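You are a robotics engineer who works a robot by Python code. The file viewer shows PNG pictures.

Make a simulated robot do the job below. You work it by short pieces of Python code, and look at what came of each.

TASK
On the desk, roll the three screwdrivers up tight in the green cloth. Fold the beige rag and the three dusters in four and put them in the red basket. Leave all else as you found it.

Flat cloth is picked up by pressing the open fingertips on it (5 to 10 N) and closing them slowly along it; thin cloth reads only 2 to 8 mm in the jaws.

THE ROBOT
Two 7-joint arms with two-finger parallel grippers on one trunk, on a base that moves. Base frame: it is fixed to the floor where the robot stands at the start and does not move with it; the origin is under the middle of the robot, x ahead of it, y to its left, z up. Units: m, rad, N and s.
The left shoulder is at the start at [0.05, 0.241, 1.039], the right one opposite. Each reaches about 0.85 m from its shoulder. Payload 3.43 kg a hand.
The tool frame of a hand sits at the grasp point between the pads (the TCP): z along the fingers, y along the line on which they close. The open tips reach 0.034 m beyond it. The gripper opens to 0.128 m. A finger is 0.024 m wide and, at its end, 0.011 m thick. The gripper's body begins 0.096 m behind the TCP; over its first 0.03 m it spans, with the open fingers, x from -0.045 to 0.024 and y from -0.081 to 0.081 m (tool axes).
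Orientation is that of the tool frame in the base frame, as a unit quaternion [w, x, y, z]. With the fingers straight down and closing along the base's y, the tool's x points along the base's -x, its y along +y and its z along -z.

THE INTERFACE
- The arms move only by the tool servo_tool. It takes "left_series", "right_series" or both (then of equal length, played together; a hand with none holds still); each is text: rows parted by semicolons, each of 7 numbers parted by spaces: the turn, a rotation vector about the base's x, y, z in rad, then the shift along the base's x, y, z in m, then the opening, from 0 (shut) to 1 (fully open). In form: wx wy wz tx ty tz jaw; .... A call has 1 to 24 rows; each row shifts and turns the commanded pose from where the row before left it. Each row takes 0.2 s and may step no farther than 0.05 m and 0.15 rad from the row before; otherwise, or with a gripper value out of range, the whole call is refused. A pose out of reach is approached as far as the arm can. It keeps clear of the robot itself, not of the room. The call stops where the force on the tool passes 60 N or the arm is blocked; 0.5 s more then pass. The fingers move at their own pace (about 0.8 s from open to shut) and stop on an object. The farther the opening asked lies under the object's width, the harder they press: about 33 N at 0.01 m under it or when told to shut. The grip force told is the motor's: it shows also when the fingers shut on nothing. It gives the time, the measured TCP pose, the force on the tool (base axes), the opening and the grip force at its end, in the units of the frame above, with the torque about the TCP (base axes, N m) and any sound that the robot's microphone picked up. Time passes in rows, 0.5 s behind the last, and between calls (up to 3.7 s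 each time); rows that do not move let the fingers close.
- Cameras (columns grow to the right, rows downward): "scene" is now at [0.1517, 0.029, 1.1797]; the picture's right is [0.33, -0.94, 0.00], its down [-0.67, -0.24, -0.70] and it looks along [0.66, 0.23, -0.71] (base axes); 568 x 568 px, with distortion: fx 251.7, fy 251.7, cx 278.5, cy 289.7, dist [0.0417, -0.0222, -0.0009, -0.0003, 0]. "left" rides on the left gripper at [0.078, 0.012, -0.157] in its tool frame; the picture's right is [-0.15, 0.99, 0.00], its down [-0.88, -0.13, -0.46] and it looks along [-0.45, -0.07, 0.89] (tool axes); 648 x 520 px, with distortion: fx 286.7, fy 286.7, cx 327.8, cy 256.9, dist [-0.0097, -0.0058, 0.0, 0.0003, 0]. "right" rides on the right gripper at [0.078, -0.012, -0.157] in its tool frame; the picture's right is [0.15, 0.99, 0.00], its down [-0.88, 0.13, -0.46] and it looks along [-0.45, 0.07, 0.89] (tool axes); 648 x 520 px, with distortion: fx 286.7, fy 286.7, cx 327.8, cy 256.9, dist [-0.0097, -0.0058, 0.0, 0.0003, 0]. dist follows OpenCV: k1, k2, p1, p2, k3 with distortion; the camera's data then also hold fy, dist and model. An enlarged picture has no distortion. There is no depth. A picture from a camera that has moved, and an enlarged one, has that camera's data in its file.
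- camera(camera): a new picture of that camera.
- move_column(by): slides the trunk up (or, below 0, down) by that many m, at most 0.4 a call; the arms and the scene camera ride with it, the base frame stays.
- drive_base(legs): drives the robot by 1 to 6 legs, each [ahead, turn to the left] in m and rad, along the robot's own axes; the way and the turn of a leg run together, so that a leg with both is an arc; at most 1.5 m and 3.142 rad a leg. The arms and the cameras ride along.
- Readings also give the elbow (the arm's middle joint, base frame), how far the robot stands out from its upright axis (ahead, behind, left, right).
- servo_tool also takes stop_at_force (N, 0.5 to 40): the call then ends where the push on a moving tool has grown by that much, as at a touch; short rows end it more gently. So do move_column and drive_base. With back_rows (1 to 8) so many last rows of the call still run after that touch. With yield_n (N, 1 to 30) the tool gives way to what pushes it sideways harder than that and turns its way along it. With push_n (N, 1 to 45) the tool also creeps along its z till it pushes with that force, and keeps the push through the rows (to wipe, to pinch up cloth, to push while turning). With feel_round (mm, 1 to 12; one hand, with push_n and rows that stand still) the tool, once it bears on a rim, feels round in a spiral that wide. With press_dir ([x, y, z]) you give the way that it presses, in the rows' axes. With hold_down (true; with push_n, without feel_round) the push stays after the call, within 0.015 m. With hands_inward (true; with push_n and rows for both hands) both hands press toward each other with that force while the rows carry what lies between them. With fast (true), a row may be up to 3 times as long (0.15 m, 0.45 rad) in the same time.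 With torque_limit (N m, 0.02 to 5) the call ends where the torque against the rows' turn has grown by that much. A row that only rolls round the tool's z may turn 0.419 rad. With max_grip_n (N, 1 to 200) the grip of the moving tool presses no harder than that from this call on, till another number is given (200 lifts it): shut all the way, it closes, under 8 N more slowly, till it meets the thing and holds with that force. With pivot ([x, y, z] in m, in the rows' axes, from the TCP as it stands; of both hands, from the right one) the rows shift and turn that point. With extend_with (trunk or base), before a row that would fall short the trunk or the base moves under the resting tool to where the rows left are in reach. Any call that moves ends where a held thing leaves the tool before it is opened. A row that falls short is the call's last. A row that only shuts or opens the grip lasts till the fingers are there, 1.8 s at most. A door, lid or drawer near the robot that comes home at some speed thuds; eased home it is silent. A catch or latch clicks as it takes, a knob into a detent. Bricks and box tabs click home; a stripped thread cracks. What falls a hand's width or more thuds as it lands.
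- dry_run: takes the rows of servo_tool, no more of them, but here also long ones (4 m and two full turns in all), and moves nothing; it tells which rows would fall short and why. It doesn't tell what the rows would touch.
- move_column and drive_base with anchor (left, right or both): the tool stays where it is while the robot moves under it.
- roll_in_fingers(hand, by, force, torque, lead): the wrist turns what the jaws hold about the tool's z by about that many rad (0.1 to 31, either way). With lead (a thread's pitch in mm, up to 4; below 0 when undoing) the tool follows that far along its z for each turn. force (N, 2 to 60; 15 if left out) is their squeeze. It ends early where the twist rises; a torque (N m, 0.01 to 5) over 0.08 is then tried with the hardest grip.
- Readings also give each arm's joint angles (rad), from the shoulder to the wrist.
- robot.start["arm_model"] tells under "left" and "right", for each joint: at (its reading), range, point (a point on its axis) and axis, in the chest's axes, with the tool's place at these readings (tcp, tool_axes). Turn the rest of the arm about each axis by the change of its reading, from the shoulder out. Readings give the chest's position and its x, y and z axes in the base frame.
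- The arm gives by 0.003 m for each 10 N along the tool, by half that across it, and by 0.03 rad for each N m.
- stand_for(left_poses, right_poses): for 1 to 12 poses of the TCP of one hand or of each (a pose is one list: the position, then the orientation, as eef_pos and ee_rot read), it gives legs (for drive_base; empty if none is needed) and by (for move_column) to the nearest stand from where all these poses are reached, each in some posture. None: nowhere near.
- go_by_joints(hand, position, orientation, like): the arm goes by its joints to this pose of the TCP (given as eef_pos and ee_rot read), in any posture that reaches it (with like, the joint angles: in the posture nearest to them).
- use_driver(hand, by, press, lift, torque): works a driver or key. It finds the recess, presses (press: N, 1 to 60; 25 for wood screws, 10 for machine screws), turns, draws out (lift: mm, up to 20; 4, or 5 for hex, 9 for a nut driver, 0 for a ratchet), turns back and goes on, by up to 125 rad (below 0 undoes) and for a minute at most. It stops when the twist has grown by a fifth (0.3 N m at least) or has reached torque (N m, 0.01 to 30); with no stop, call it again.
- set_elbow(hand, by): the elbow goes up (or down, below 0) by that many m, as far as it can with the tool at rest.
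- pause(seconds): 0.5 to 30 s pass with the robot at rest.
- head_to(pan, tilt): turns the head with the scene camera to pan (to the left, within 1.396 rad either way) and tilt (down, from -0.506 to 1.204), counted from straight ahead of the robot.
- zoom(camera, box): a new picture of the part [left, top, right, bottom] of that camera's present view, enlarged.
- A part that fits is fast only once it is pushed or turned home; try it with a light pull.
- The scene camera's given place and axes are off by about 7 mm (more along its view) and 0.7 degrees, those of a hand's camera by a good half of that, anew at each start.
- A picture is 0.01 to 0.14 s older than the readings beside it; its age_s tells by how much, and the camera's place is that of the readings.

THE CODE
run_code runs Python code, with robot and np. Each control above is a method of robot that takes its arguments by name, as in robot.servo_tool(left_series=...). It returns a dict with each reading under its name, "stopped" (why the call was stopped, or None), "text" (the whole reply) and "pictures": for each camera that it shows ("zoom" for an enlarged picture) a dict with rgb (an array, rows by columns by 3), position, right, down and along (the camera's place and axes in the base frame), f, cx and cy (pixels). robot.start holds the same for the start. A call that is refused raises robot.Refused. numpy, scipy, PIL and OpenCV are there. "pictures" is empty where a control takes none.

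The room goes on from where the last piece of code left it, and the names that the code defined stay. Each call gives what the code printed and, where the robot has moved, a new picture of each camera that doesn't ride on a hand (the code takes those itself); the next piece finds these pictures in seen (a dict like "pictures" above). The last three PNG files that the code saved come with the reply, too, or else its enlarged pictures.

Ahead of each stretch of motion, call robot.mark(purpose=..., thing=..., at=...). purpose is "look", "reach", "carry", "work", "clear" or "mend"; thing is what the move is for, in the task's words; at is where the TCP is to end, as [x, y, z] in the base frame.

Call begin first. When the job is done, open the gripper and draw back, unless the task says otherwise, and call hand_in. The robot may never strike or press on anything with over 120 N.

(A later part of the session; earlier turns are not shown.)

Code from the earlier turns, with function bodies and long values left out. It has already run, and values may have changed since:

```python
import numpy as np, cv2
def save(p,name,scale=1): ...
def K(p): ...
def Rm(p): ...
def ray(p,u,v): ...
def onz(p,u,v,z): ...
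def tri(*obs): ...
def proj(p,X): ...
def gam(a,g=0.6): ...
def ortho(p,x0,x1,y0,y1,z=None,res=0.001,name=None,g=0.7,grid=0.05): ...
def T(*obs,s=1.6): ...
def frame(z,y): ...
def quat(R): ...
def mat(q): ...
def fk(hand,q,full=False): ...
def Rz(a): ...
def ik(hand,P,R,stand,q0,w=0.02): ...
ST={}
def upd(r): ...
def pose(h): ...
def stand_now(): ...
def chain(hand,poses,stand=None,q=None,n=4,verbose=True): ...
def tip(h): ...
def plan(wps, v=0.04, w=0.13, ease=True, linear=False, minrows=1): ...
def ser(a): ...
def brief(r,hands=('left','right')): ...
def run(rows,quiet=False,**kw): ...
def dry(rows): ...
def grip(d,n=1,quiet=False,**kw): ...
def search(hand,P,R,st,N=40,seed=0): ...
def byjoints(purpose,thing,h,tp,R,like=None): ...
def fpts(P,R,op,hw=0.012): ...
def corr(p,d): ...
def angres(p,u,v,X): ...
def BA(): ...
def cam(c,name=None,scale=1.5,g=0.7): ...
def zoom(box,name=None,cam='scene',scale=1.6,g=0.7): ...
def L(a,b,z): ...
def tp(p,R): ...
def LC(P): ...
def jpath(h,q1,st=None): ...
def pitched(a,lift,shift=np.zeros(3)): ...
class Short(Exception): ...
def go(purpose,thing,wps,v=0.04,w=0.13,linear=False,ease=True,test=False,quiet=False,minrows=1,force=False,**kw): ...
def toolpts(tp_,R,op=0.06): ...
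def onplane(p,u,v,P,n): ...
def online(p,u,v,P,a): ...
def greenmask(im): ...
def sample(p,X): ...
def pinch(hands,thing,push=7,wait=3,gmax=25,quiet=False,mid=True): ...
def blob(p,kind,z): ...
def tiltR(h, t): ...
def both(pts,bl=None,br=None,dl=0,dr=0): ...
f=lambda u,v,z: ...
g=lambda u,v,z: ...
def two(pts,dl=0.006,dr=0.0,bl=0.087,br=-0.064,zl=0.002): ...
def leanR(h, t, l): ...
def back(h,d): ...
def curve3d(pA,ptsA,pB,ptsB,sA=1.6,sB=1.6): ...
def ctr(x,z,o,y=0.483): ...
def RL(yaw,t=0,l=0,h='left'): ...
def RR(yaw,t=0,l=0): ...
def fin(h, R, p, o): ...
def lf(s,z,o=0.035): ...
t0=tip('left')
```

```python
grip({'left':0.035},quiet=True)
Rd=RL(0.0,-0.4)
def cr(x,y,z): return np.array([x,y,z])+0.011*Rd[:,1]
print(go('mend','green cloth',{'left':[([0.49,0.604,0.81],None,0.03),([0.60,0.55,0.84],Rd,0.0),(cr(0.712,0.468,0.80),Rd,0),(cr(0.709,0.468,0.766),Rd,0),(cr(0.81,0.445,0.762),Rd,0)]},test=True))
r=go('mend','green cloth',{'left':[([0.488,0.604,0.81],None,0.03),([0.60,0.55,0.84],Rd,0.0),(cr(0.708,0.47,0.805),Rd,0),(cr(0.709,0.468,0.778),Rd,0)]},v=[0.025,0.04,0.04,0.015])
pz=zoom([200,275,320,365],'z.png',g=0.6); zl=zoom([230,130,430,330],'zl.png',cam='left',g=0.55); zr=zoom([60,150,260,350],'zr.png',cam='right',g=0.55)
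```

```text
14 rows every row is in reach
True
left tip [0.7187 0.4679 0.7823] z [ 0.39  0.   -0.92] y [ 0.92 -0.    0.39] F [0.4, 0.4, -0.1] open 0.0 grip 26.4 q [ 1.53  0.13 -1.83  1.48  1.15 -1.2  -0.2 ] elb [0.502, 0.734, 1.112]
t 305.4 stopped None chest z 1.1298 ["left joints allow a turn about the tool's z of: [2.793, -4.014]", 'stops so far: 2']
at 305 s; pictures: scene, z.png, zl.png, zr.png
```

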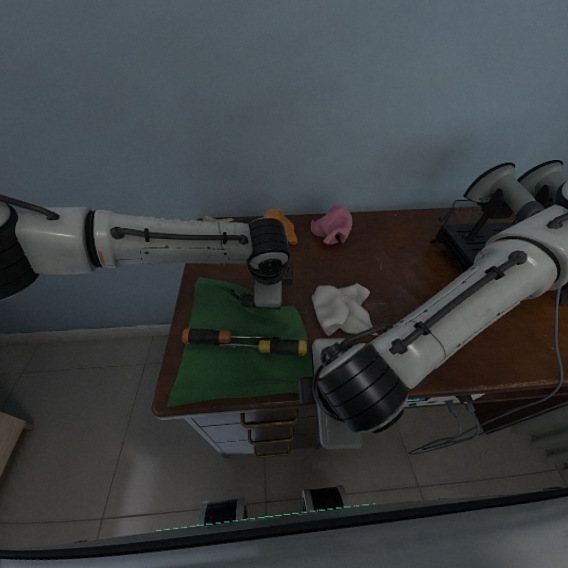

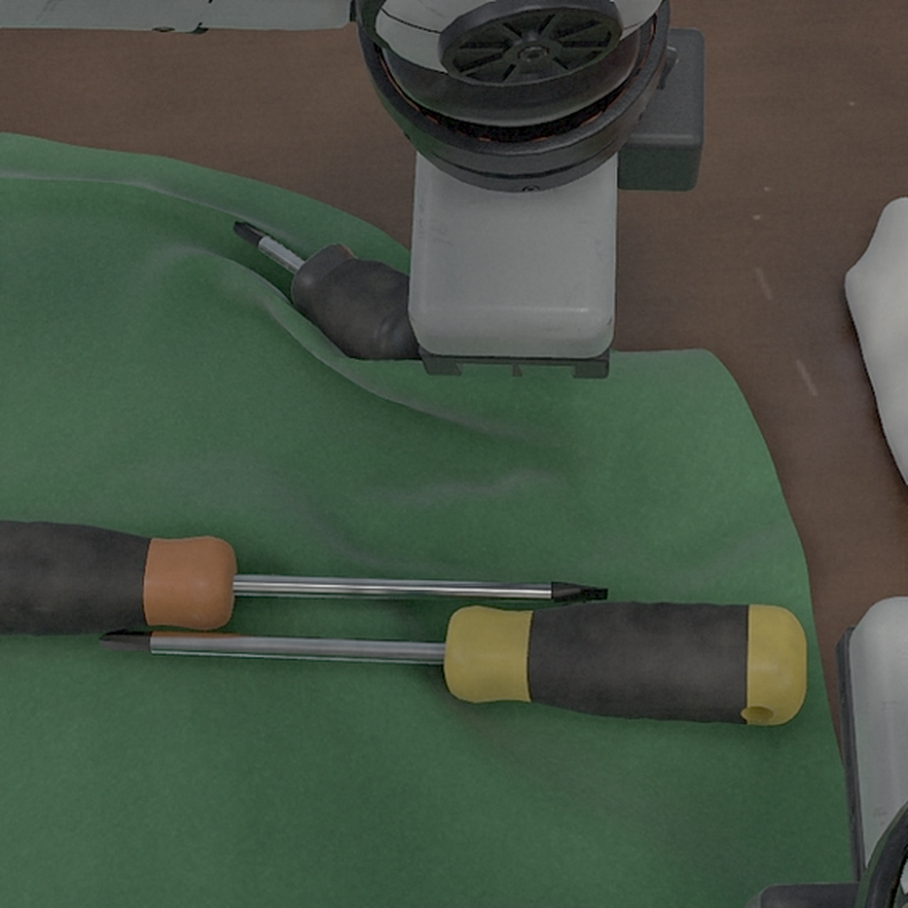

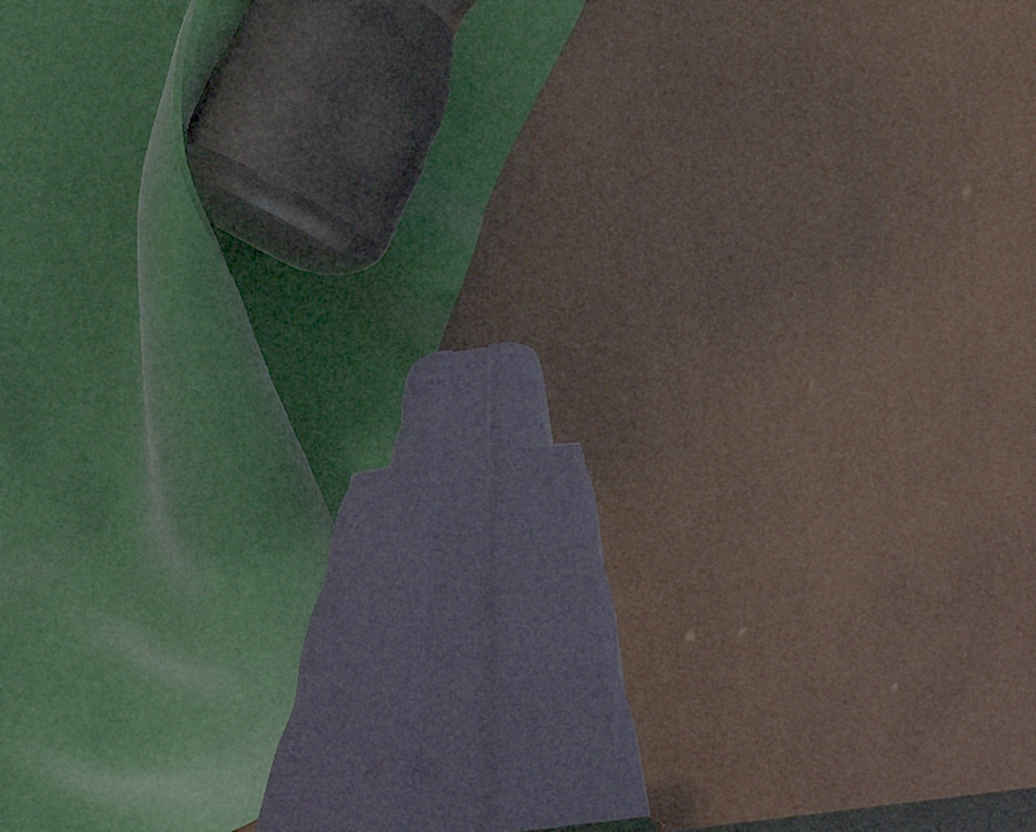

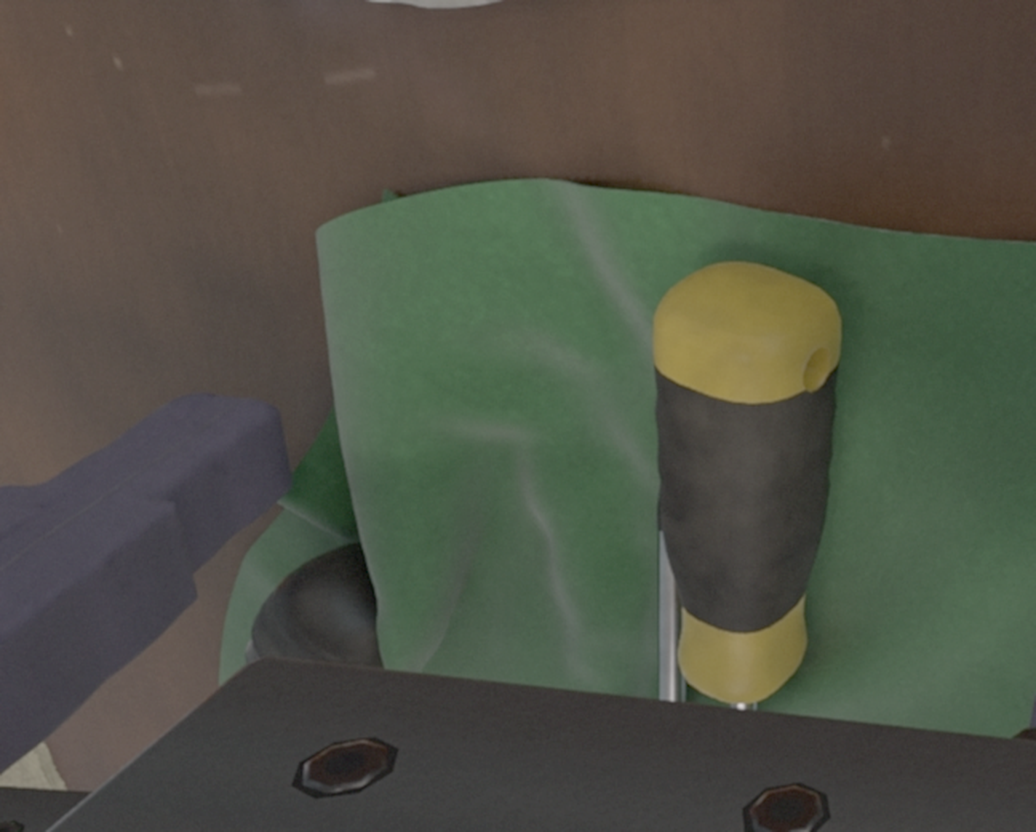

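```python
print(onz(zl,443/1.6,345/1.6,0.763),onz(zl,495/1.6,185/1.6,0.763),onz(zr,333/1.6,410/1.6,0.763),onz(zr,280/1.6,500/1.6,0.763))
go('mend','green cloth',{'left':[(cr(0.704,0.467,0.7635),Rd,0)]},v=0.01,quiet=True)
r=go('mend','green cloth',{'left':[(None,None,0),(cr(0.75,0.458,0.7635),Rd,0),(cr(0.805,0.443,0.7635),Rd,0)]},v=[1,0.012,0.015],push_n=5,press_dir=[0,0,-1])
pz=zoom([175,260,345,410],'z.png',g=0.6); pl=cam('left','l.png'); pr=cam('right','r.png'); print(ST['right_ft_force'])
```

```text
[0.7205 0.4749 0.763 ] [0.7351 0.5005 0.763 ] [0.7141 0.4666 0.763 ] [0.7383 0.5021 0.763 ]
left tip [0.8149 0.4429 0.7653] z [ 0.39  0.01 -0.92] y [0.92 0.   0.39] F [-2.0, 0.7, 4.5] open 0.0 grip 25.8 q [ 1.42 -0.14 -1.76  0.81  1.24 -1.1  -0.6 ] elb [0.502, 0.648, 1.0801]
t 308.9 stopped None chest z 1.1299 ["left joints allow a turn about the tool's z of: [2.443, -3.665]", 'stops so far: 2']
[1.0, 0.7, -1.0]
at 309 s; pictures: scene, z.png, l.png, r.png
```

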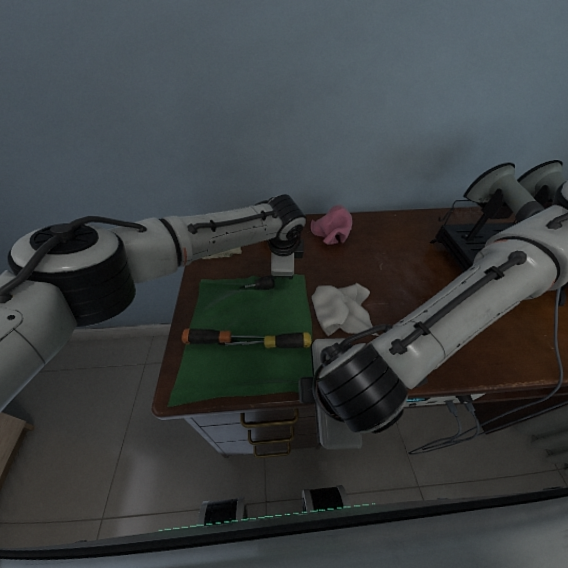

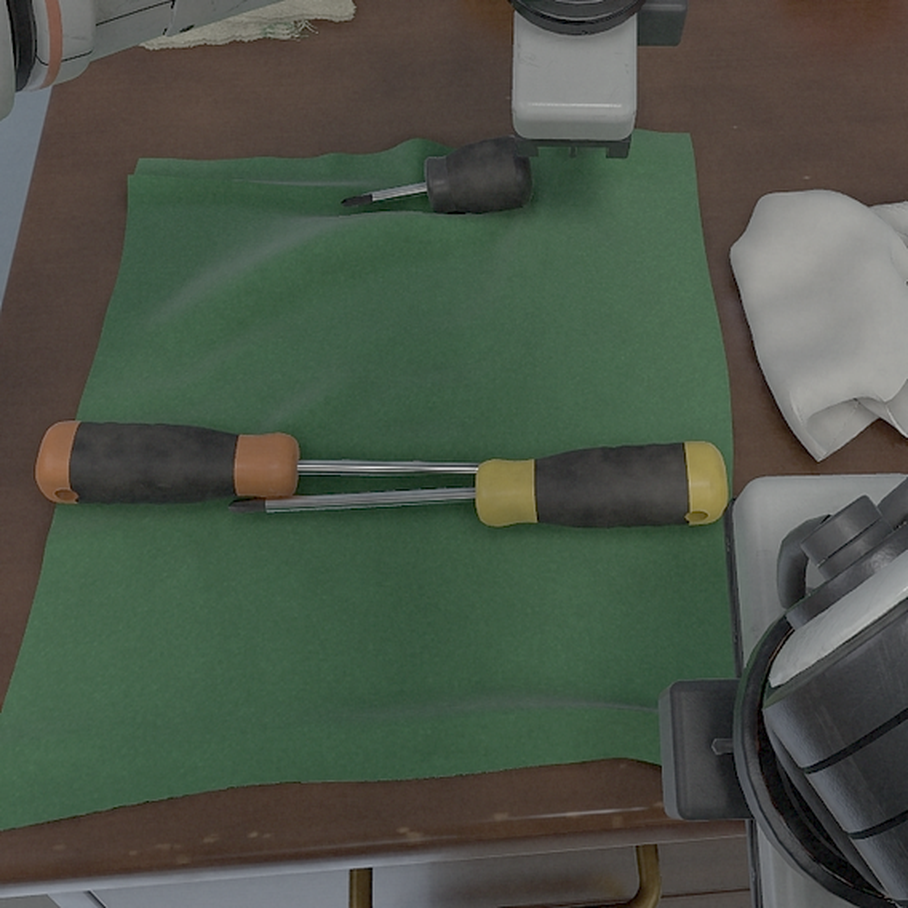

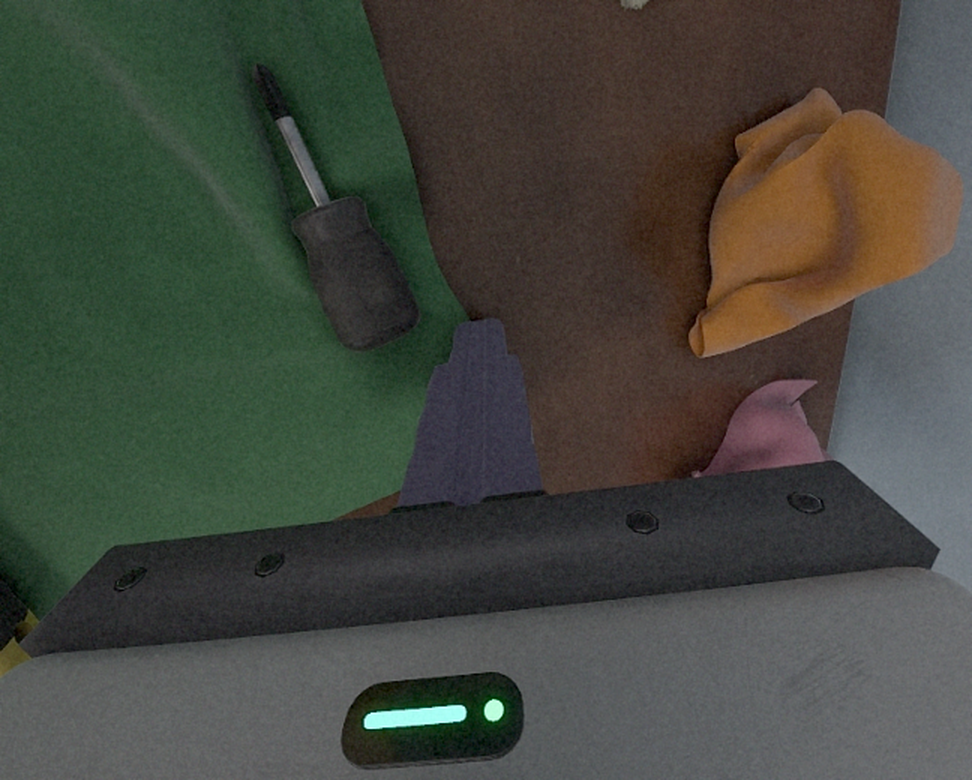

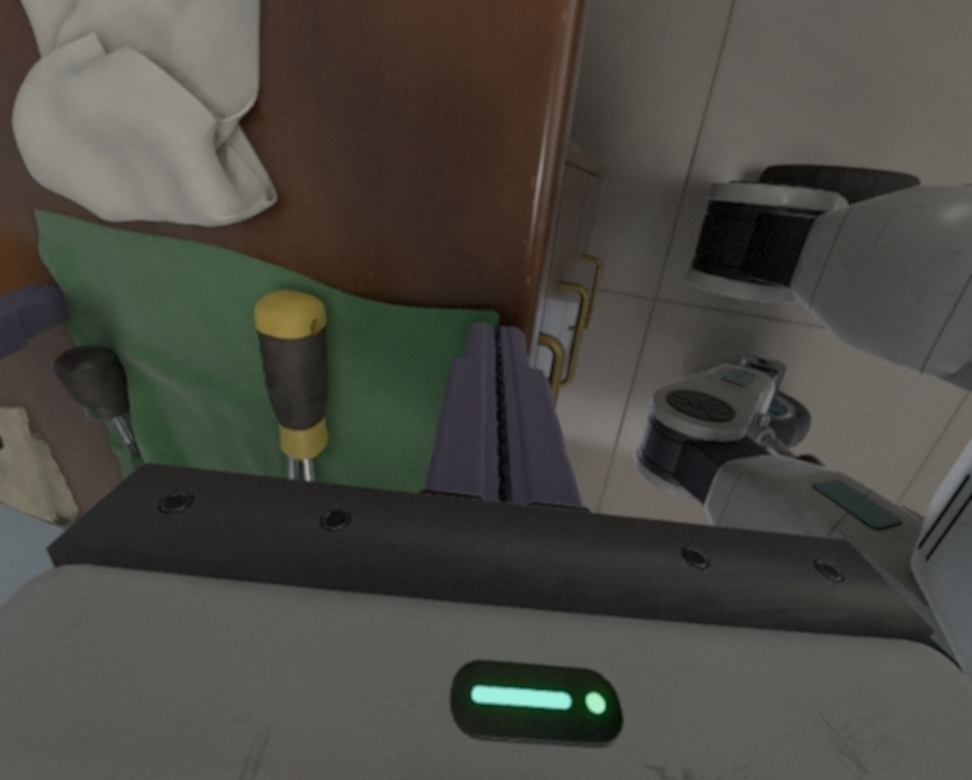

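```python
t0=tip('left'); t1=tip('right')
r=go('mend','screwdrivers',{'left':[(t0+[0,0,0.003],None,0),(t0+[-0.006,0,0.04],None,0.01),([0.70,0.53,0.845],RL(0,-0.1,0.1),0.04),([0.613,0.578,0.835],RL(0.0,0,0.2),0.045)],
 'right':[(t1+[0,0,-0.002],None,0.035),(t1+[-0.004,0,0.01],None,0.04),([0.52,0.39,0.835],RR(0.05,-0.15,0.1),0.045),([0.608,0.44,0.835],RR(0.08,0,0.2),0.045)]},v=[0.002,0.025,0.04,0.04])
pz=zoom([160,260,345,420],'z.png',g=0.6); zl=zoom([230,130,430,330],'zl.png',cam='left',g=0.55); zr=zoom([230,130,430,330],'zr.png',cam='right',g=0.55)
```

```text
left tip [0.6136 0.5784 0.8325] z [ 0.   -0.2  -0.98] y [1. 0. 0.] F [-0.6, 1.2, 0.1] open 0.0445 grip 0.1 q [ 1.49  0.64 -1.58  1.76  1.61 -1.35 -0.58] elb [0.435, 0.876, 1.111]
right tip [0.6086 0.4397 0.835 ] z [-0.02  0.2  -0.98] y [-1.   -0.08  0.  ] F [0.5, -1.2, -1.8] open 0.0462 grip 0.1 q [ 1.62  0.51 -1.73  1.8   1.64 -1.24 -0.26] elb [0.545, 0.097, 1.142]
t 311.8 stopped None chest z 1.1315 ["left joints allow a turn about the tool's z of: [2.269, -3.491]", "right joints allow a turn about the tool's z of: [3.316, -2.618]", 'stops so far: 2']
at 312 s; pictures: scene, z.png, zl.png, zr.png
```

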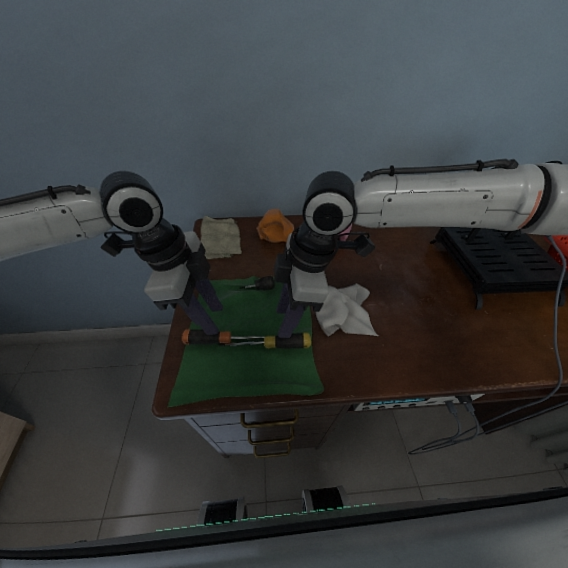

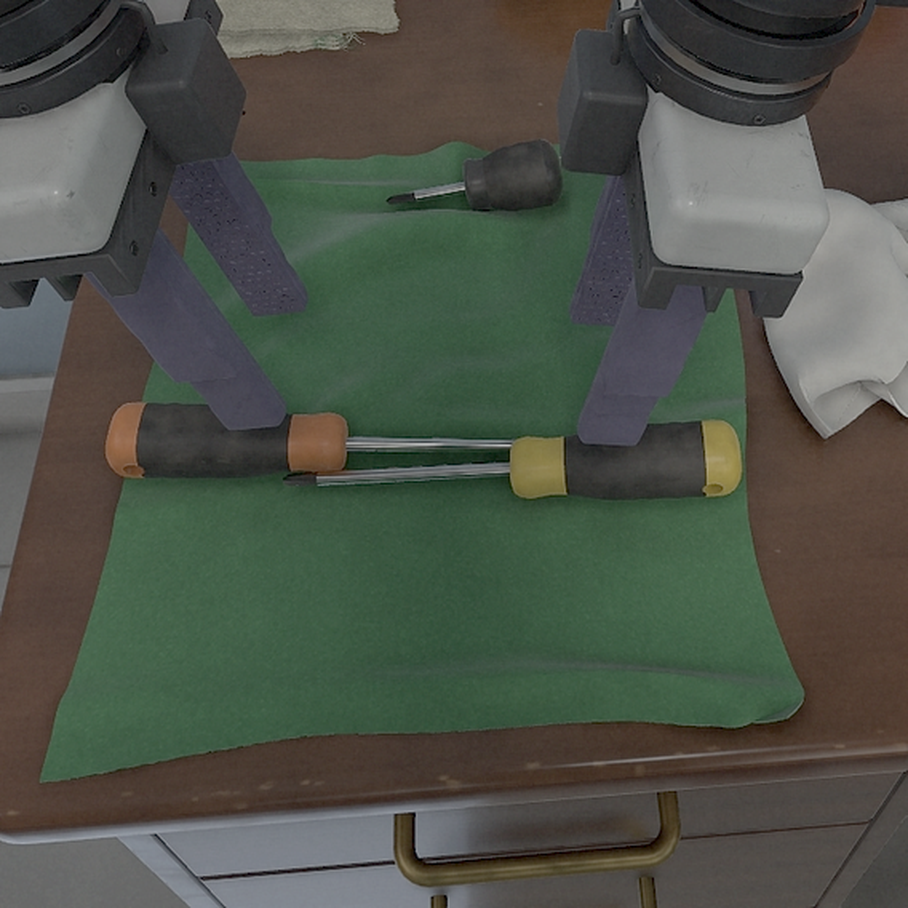

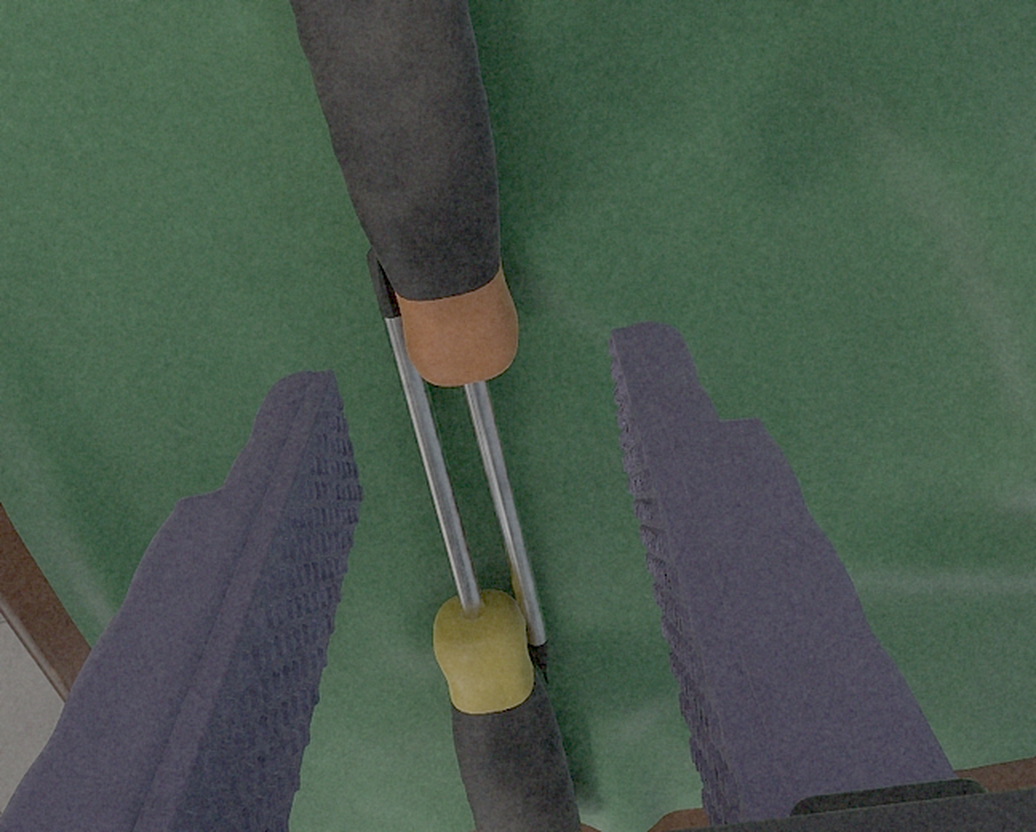

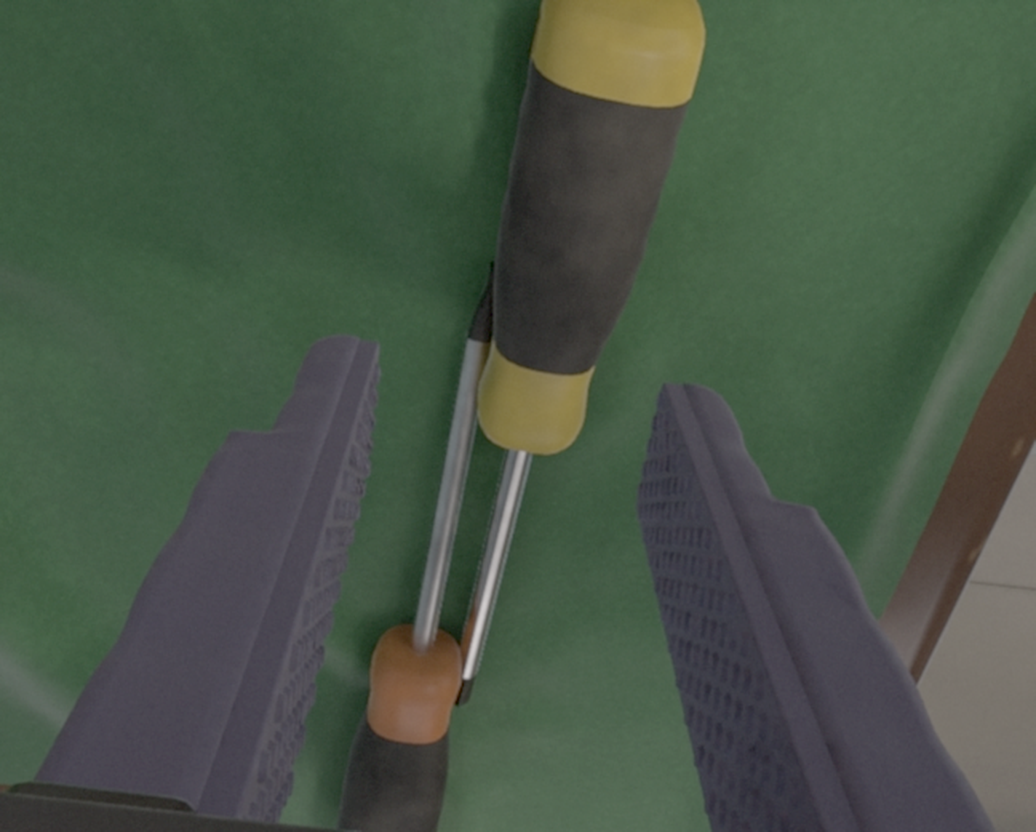

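```python
oc=T((pz,347,444),(zr,425,645)); ob=T((pz,513,445),(zl,528,590)); print('oc',oc)
print('oblade',T((zl,537,645),(zr,479,340)),'yblade',T((pz,317,480),(zl,393,317),(zr,466,678)))
yc=T((pz,511,468),(zl,472,610)); print('yc',yc)
# handle axes by silhouettes at known heights
def mid(p,a,b,z): 
    A=onz(p,a[0]/1.6,a[1]/1.6,z); B=onz(p,b[0]/1.6,b[1]/1.6,z); return ((A+B)/2).round(4),round(np.linalg.norm(A-B),4)
print('o collar',mid(zl,(404,345),(517,325),0.776),'neck',mid(zl,(396,292),(500,268),0.777),'mid',mid(zl,(310,80),(481,55),0.779))
print('y collar',mid(zr,(479,400),(587,415),0.776),'neck',mid(zr,(494,346),(597,365),0.777),'mid',mid(zr,(510,170),(665,195),0.779),'butt',mid(zr,(533,50),(702,70),0.78))
print('scene o',mid(pz,(320,413),(320,471),0.776),mid(pz,(140,403),(140,477),0.78),'y',mid(pz,(535,437),(535,498),0.776),mid(pz,(705,421),(705,496),0.78))
_=ortho(pz,0.45,0.86,0.33,0.72,res=0.0004,name='o.png',g=0.8)
```

```text
oc (array([0.6072, 0.5542, 0.7718]), [0.0006, 0.0006])
oblade (array([0.612 , 0.4604, 0.7693]), [0.0, 0.0]) yblade (array([0.5926, 0.5658, 0.7685]), [0.0014, 0.0011, 0.0006])
yc (array([0.597 , 0.4795, 0.7727]), [0.0001, 0.0001])
o collar (array([0.6078, 0.5623, 0.776 ]), np.float64(0.0248)) neck (array([0.6075, 0.5761, 0.777 ]), np.float64(0.0223)) mid (array([0.6056, 0.6206, 0.779 ]), np.float64(0.0316))
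y collar (array([0.5969, 0.4707, 0.776 ]), np.float64(0.0249)) neck (array([0.5975, 0.4565, 0.777 ]), np.float64(0.0232)) mid (array([0.5992, 0.4157, 0.779 ]), np.float64(0.0312)) butt (array([0.6002, 0.3915, 0.78  ]), np.float64(0.0315))
scene o (array([0.6063, 0.566 , 0.776 ]), np.float64(0.0298)) (array([0.6032, 0.6454, 0.78  ]), np.float64(0.0384)) y (array([0.5959, 0.4687, 0.776 ]), np.float64(0.0302)) (array([0.6001, 0.3935, 0.78  ]), np.float64(0.0373))
at 312 s; pictures: o.png
```

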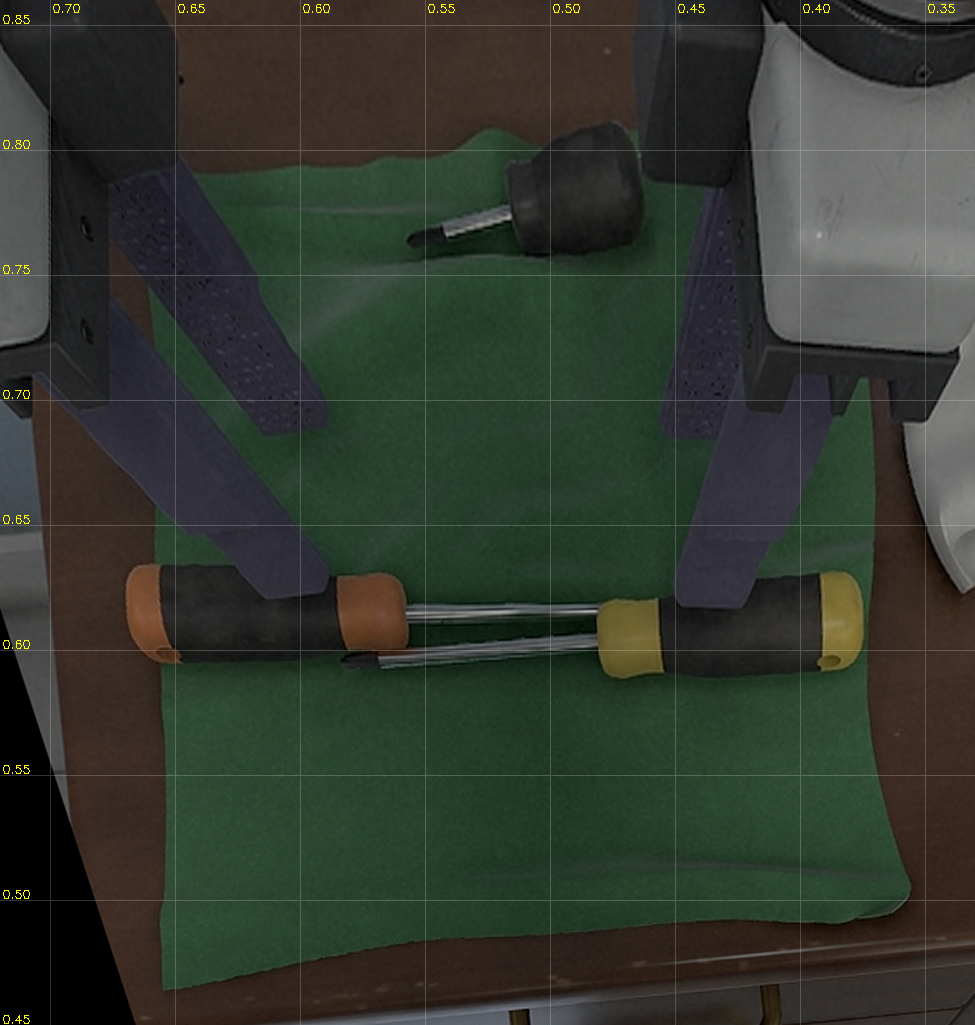

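```python
Ry=RR(0.042,0,0.08); gy=np.array([0.5987,0.428,0])
Ro=RL(0.04); go_=np.array([0.6075,0.567,0])
r=go('reach','yellow screwdriver',{'right':[(gy+[0.001,0,0.805],Ry,0.046),(gy+[0,0,0.768],Ry,0.046)],'left':[(go_+[0.002,0.008,0.828],RL(0.02,0,0.1),0.04),(go_+[0,0.004,0.825],RL(0.04,0,0.05),0.04)]},v=[0.02,0.013],quiet=True)
r=grip({'right':0},max_grip_n=200)
assert 0.024<ST['right_opening']<0.034
r=go('carry','yellow screwdriver',{'right':[(gy+[-0.012,0,0.776],None,None),(gy+[-0.034,0.004,0.79],None,None),(gy+[-0.036,0.01,0.792],None,None),(None,None,None)],
  'left':[(go_+[0,0.003,0.818],None,0.04),(go_+[0,0.001,0.805],Ro,0.04),(go_+[0,0,0.785],Ro,0.04),(go_+[0,0,0.775],Ro,0.04)]},v=[0.008,0.015,0.013,0.01])
zl=zoom([230,130,430,330],'zl.png',cam='left',g=0.55); pr=cam('right','r.png')
```

```text
right tip [0.5982 0.428  0.7676] z [-0.    0.08 -1.  ] y [-1.   -0.05 -0.  ] F [0.9, -1.5, 0.1] open 0.0291 grip 33.3 q [ 1.54  0.42 -1.84  1.77  1.49 -1.22 -0.14] elb [0.5519, 0.122, 1.119]
t 314.6 stopped None chest z 1.1331 ["right joints allow a turn about the tool's z of: [3.142, -2.793]", 'stops so far: 2']
right tip [0.5627 0.4377 0.7923] z [-0.    0.08 -1.  ] y [-1.   -0.05 -0.  ] F [0.4, -1.5, -1.6] open 0.0291 grip 33.1 q [ 1.58  0.41 -1.81  1.9   1.5  -1.26 -0.01] elb [0.553, 0.125, 1.131]
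left tip [0.6076 0.5679 0.7752] z [ 0.  0. -1.] y [1.   0.04 0.  ] F [0.5, 0.7, -0.1] open 0.0415 grip 0.0 q [ 1.45  0.46 -1.7   1.69  1.44 -1.41 -0.38] elb [0.466, 0.827, 1.097]
t 316.5 stopped None chest z 1.1331 ["left joints allow a turn about the tool's z of: [2.618, -3.316]", "right joints allow a turn about the tool's z of: [2.967, -2.967]", 'stops so far: 2']
at 317 s; pictures: scene, zl.png, r.png
```

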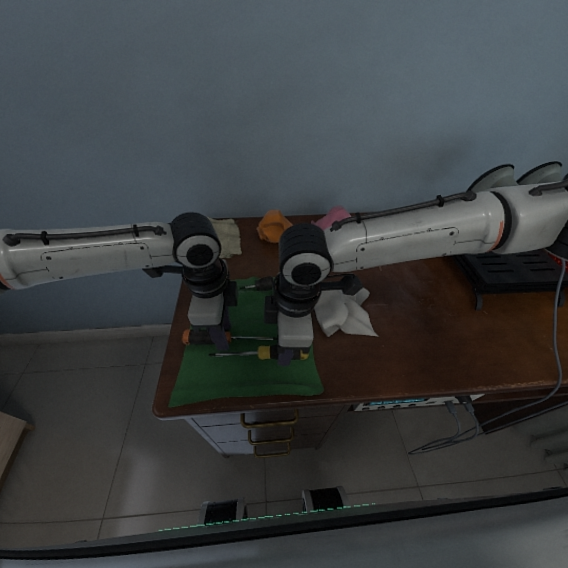

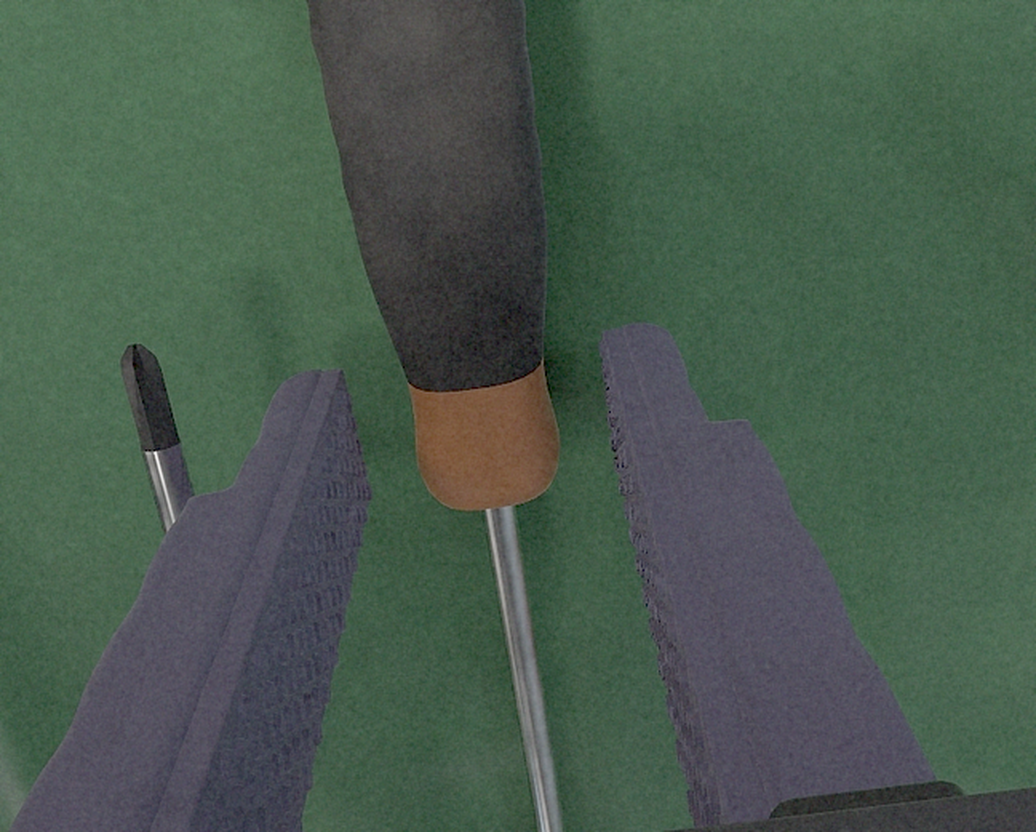

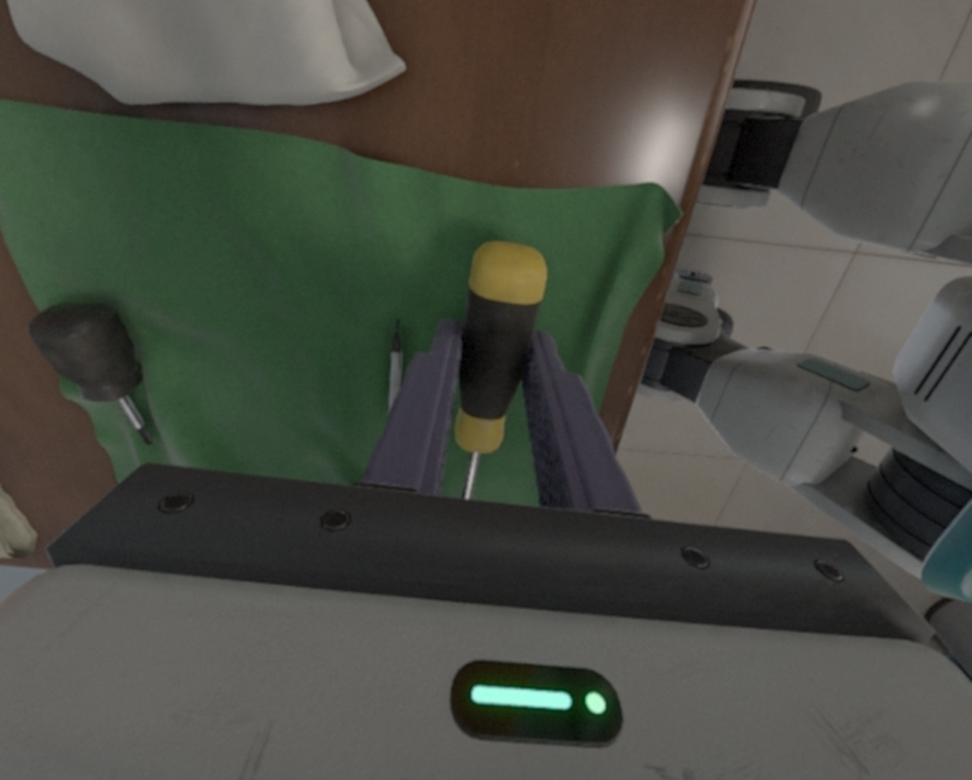

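```python
go('reach','orange screwdriver',{'left':[(go_+[0,0,0.7675],Ro,0.036)]},v=0.008,quiet=True)
r=grip({'left':0},max_grip_n=200)
assert 0.019<ST['left_opening']<0.028
py=np.array([0.598,0.4655,0]); Ry2=RR(0.09,0,0.08)
r=go('carry','screwdrivers',{'left':[(go_+[0.004,0.002,0.785],RL(0.1),None),(go_+[0.03,0.025,0.812],RL(0.45),None),(go_+[0.045,0.045,0.825],RL(0.9),None),(go_+[0.045,0.05,0.825],RL(1.2),None)],
 'right':[(gy+[-0.035,0.014,0.792],None,None),(py+[-0.018,-0.008,0.79],Ry2,None),(py+[0,0,0.779],Ry2,None),(py+[0,0,0.7682],Ry2,None)]},v=[0.015,0.025,0.025,0.006])
r=grip({'right':0.04},quiet=True)
r=go('carry','orange screwdriver',{'left':[(go_+[0.045,0.045,0.825],RL(1.55),None),(np.array([0.645,0.57,0.82]),RL(2.4),None),(np.array([0.636,0.505,0.80]),RL(np.pi+0.01),None)],
 'right':[(py+[0,-0.004,0.815],None,None),([0.63,0.35,0.89],RR(0.1,0,0.2),0.045),([0.68,0.31,0.90],RR(0.15,-0.1,0.2),0.05)]},v=[0.025,0.04,0.03])
pz=zoom([175,280,335,400],'z.png',g=0.6); zl=zoom([210,100,450,340],'zl.png',cam='left',g=0.55)
```

```text
left tip [0.6076 0.567  0.7667] z [ 0. -0. -1.] y [1.   0.04 0.  ] F [0.2, 0.1, -1.2] open 0.0235 grip 32.8 q [ 1.44  0.46 -1.7   1.69  1.43 -1.39 -0.39] elb [0.465, 0.828, 1.092]
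t 318.3 stopped None chest z 1.1331 ["left joints allow a turn about the tool's z of: [2.618, -3.665]", 'stops so far: 2']
left tip [0.6529 0.6162 0.8254] z [-0. -0. -1.] y [ 0.37  0.93 -0.  ] F [-0.6, 1.0, -1.1] open 0.0235 grip 33.1 q [ 1.53  0.52 -1.63  1.56  1.54 -1.48  0.56] elb [0.458, 0.845, 1.121]
right tip [0.5983 0.4656 0.7682] z [-0.01  0.08 -1.  ] y [-1.   -0.08 -0.  ] F [1.1, -1.4, 0.5] open 0.0291 grip 32.8 q [ 1.53  0.3  -1.83  1.68  1.52 -1.23 -0.16] elb [0.559, 0.158, 1.117]
t 321.0 stopped None chest z 1.1338 ["left joints allow a turn about the tool's z of: [3.491, -2.443]", "right joints allow a turn about the tool's z of: [3.142, -2.793]", 'stops so far: 2']
left tip [0.6359 0.5046 0.8005] z [-0.   -0.01 -1.  ] y [-1.   -0.01  0.  ] F [-0.3, 1.8, -0.6] open 0.0235 grip 33.2 q [ 1.48  0.25 -1.64  1.49  1.5  -1.47  2.72] elb [0.492, 0.769, 1.102]
right tip [0.6796 0.3095 0.8999] z [ 0.07  0.21 -0.98] y [-0.99 -0.13 -0.09] F [-0.9, -1.1, -0.1] open 0.05 grip 0.0 q [ 1.72  0.85 -1.66  1.78  1.72 -1.36 -0.68] elb [0.492, 0.005, 1.161]
t 325.4 stopped None chest z 1.1301 ["left joints allow a turn about the tool's z of: [5.585, -0.524]", "right joints allow a turn about the tool's z of: [3.665, -2.269]", 'stops so far: 2']
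at 325 s; pictures: scene, z.png, zl.png
```

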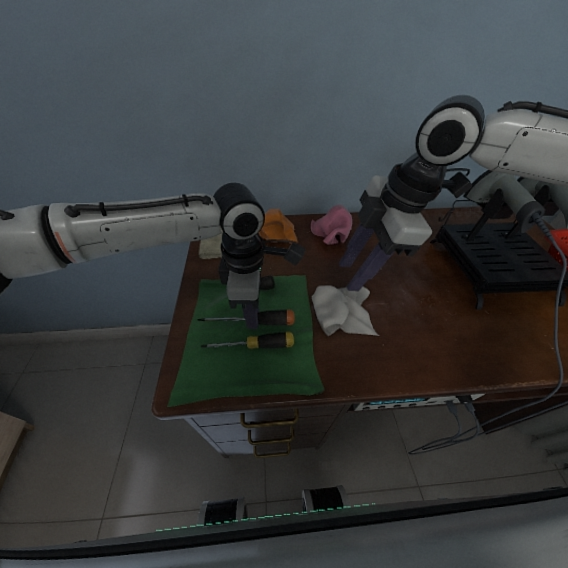

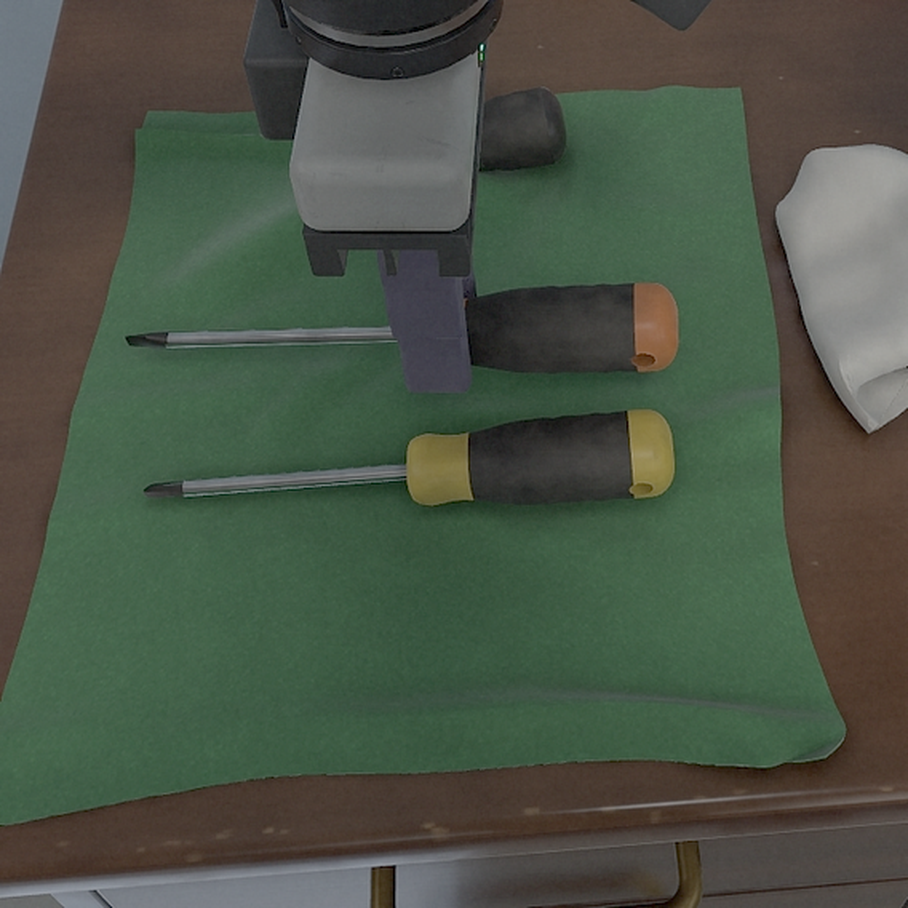

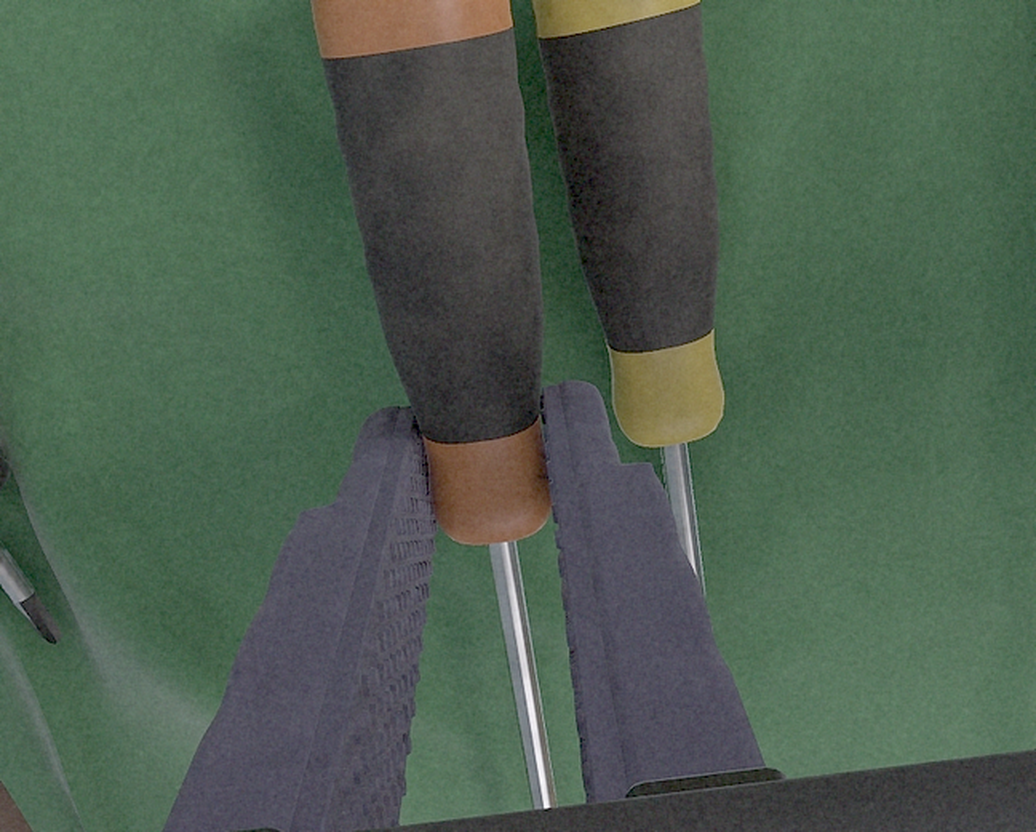

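```python
print('y collar',mid(zl,(613,405),(723,395),0.776),'mid',mid(zl,(562,170),(715,150),0.779),'butt',mid(zl,(538,38),(700,10),0.78))
dz=0.8005-0.7667
print('o collar',mid(zl,(435,505),(550,495),0.776+dz),'mid',mid(zl,(355,210),(528,185),0.779+dz),'butt',mid(zl,(321,57),(513,28),0.78+dz))
print('ytip',onz(pz,145/1.6,491/1.6,0.764),'ycol',onz(pz,408/1.6,470/1.6,0.773),'otip',onz(pz,127/1.6,340/1.6,0.764+dz))
```

```text
y collar (array([0.5942, 0.507 , 0.776 ]), np.float64(0.0247)) mid (array([0.5973, 0.4553, 0.779 ]), np.float64(0.0304)) butt (array([0.5993, 0.4309, 0.78  ]), np.float64(0.0304))
o collar (array([0.6342, 0.5109, 0.8098]), np.float64(0.0229)) mid (array([0.6346, 0.4528, 0.8128]), np.float64(0.0297)) butt (array([0.6346, 0.4293, 0.8138]), np.float64(0.0307))
ytip [0.5879 0.6195 0.764 ] ycol [0.5946 0.5173 0.773 ] otip [0.635  0.6292 0.7978]
at 325 s; pictures: none, as the robot has not moved
```

```python
po=np.array([0.6348,0.501,0]); Ro2=RL(np.pi+0.015)
go('carry','orange screwdriver',{'left':[(po+[0,0,0.78],Ro2,None),(po+[0,0,0.7675],Ro2,None)]},v=[0.012,0.006],quiet=True)
grip({'left':0.0295},quiet=True)
sc=T((pz,566,130),(zl,-60,420)) if False else None
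Rs3=RR(0.25,-0.3,0.0); cs=np.array([0.775,0.487,0])
r=go('reach','stubby screwdriver',{'left':[(po+[0,0,0.80],None,None),([0.60,0.56,0.84],RL(2.5),0.031),([0.54,0.62,0.84],RL(1.3),0.031),([0.512,0.60,0.81],RL(0.12),0.031)],
  'right':[([0.682,0.312,0.90],None,None),([0.70,0.33,0.895],RR(0.17,-0.15,0.17),None),([0.745,0.43,0.86],RR(0.22,-0.25,0.08),None),(cs+[-0.012,0,0.82],Rs3,0.05)]},v=[0.012,0.04,0.04,0.03])
pz=zoom([175,265,335,400],'z.png',g=0.6); zr=zoom([230,130,430,330],'zr.png',cam='right',g=0.55); pl=cam('left','l.png')
```

```text
left tip [0.5114 0.5991 0.8096] z [-0. -0. -1.] y [ 0.99  0.11 -0.  ] F [-0.4, 2.2, 0.6] open 0.0294 grip 0.0 q [ 1.52  0.68 -1.7   2.13  1.45 -1.45 -0.11] elb [0.427, 0.885, 1.117]
right tip [0.7634 0.4874 0.8203] z [ 0.29  0.08 -0.95] y [-0.93 -0.23 -0.3 ] F [0.8, -2.0, 0.5] open 0.05 grip 0.0 q [ 1.59  0.18 -1.78  1.28  1.39 -1.2  -0.54] elb [0.562, 0.198, 1.135]
t 334.1 stopped None chest z 1.1329 ["left joints allow a turn about the tool's z of: [2.793, -3.142]", "right joints allow a turn about the tool's z of: [3.665, -2.443]", 'stops so far: 2']
at 334 s; pictures: scene, z.png, zr.png, l.png
```

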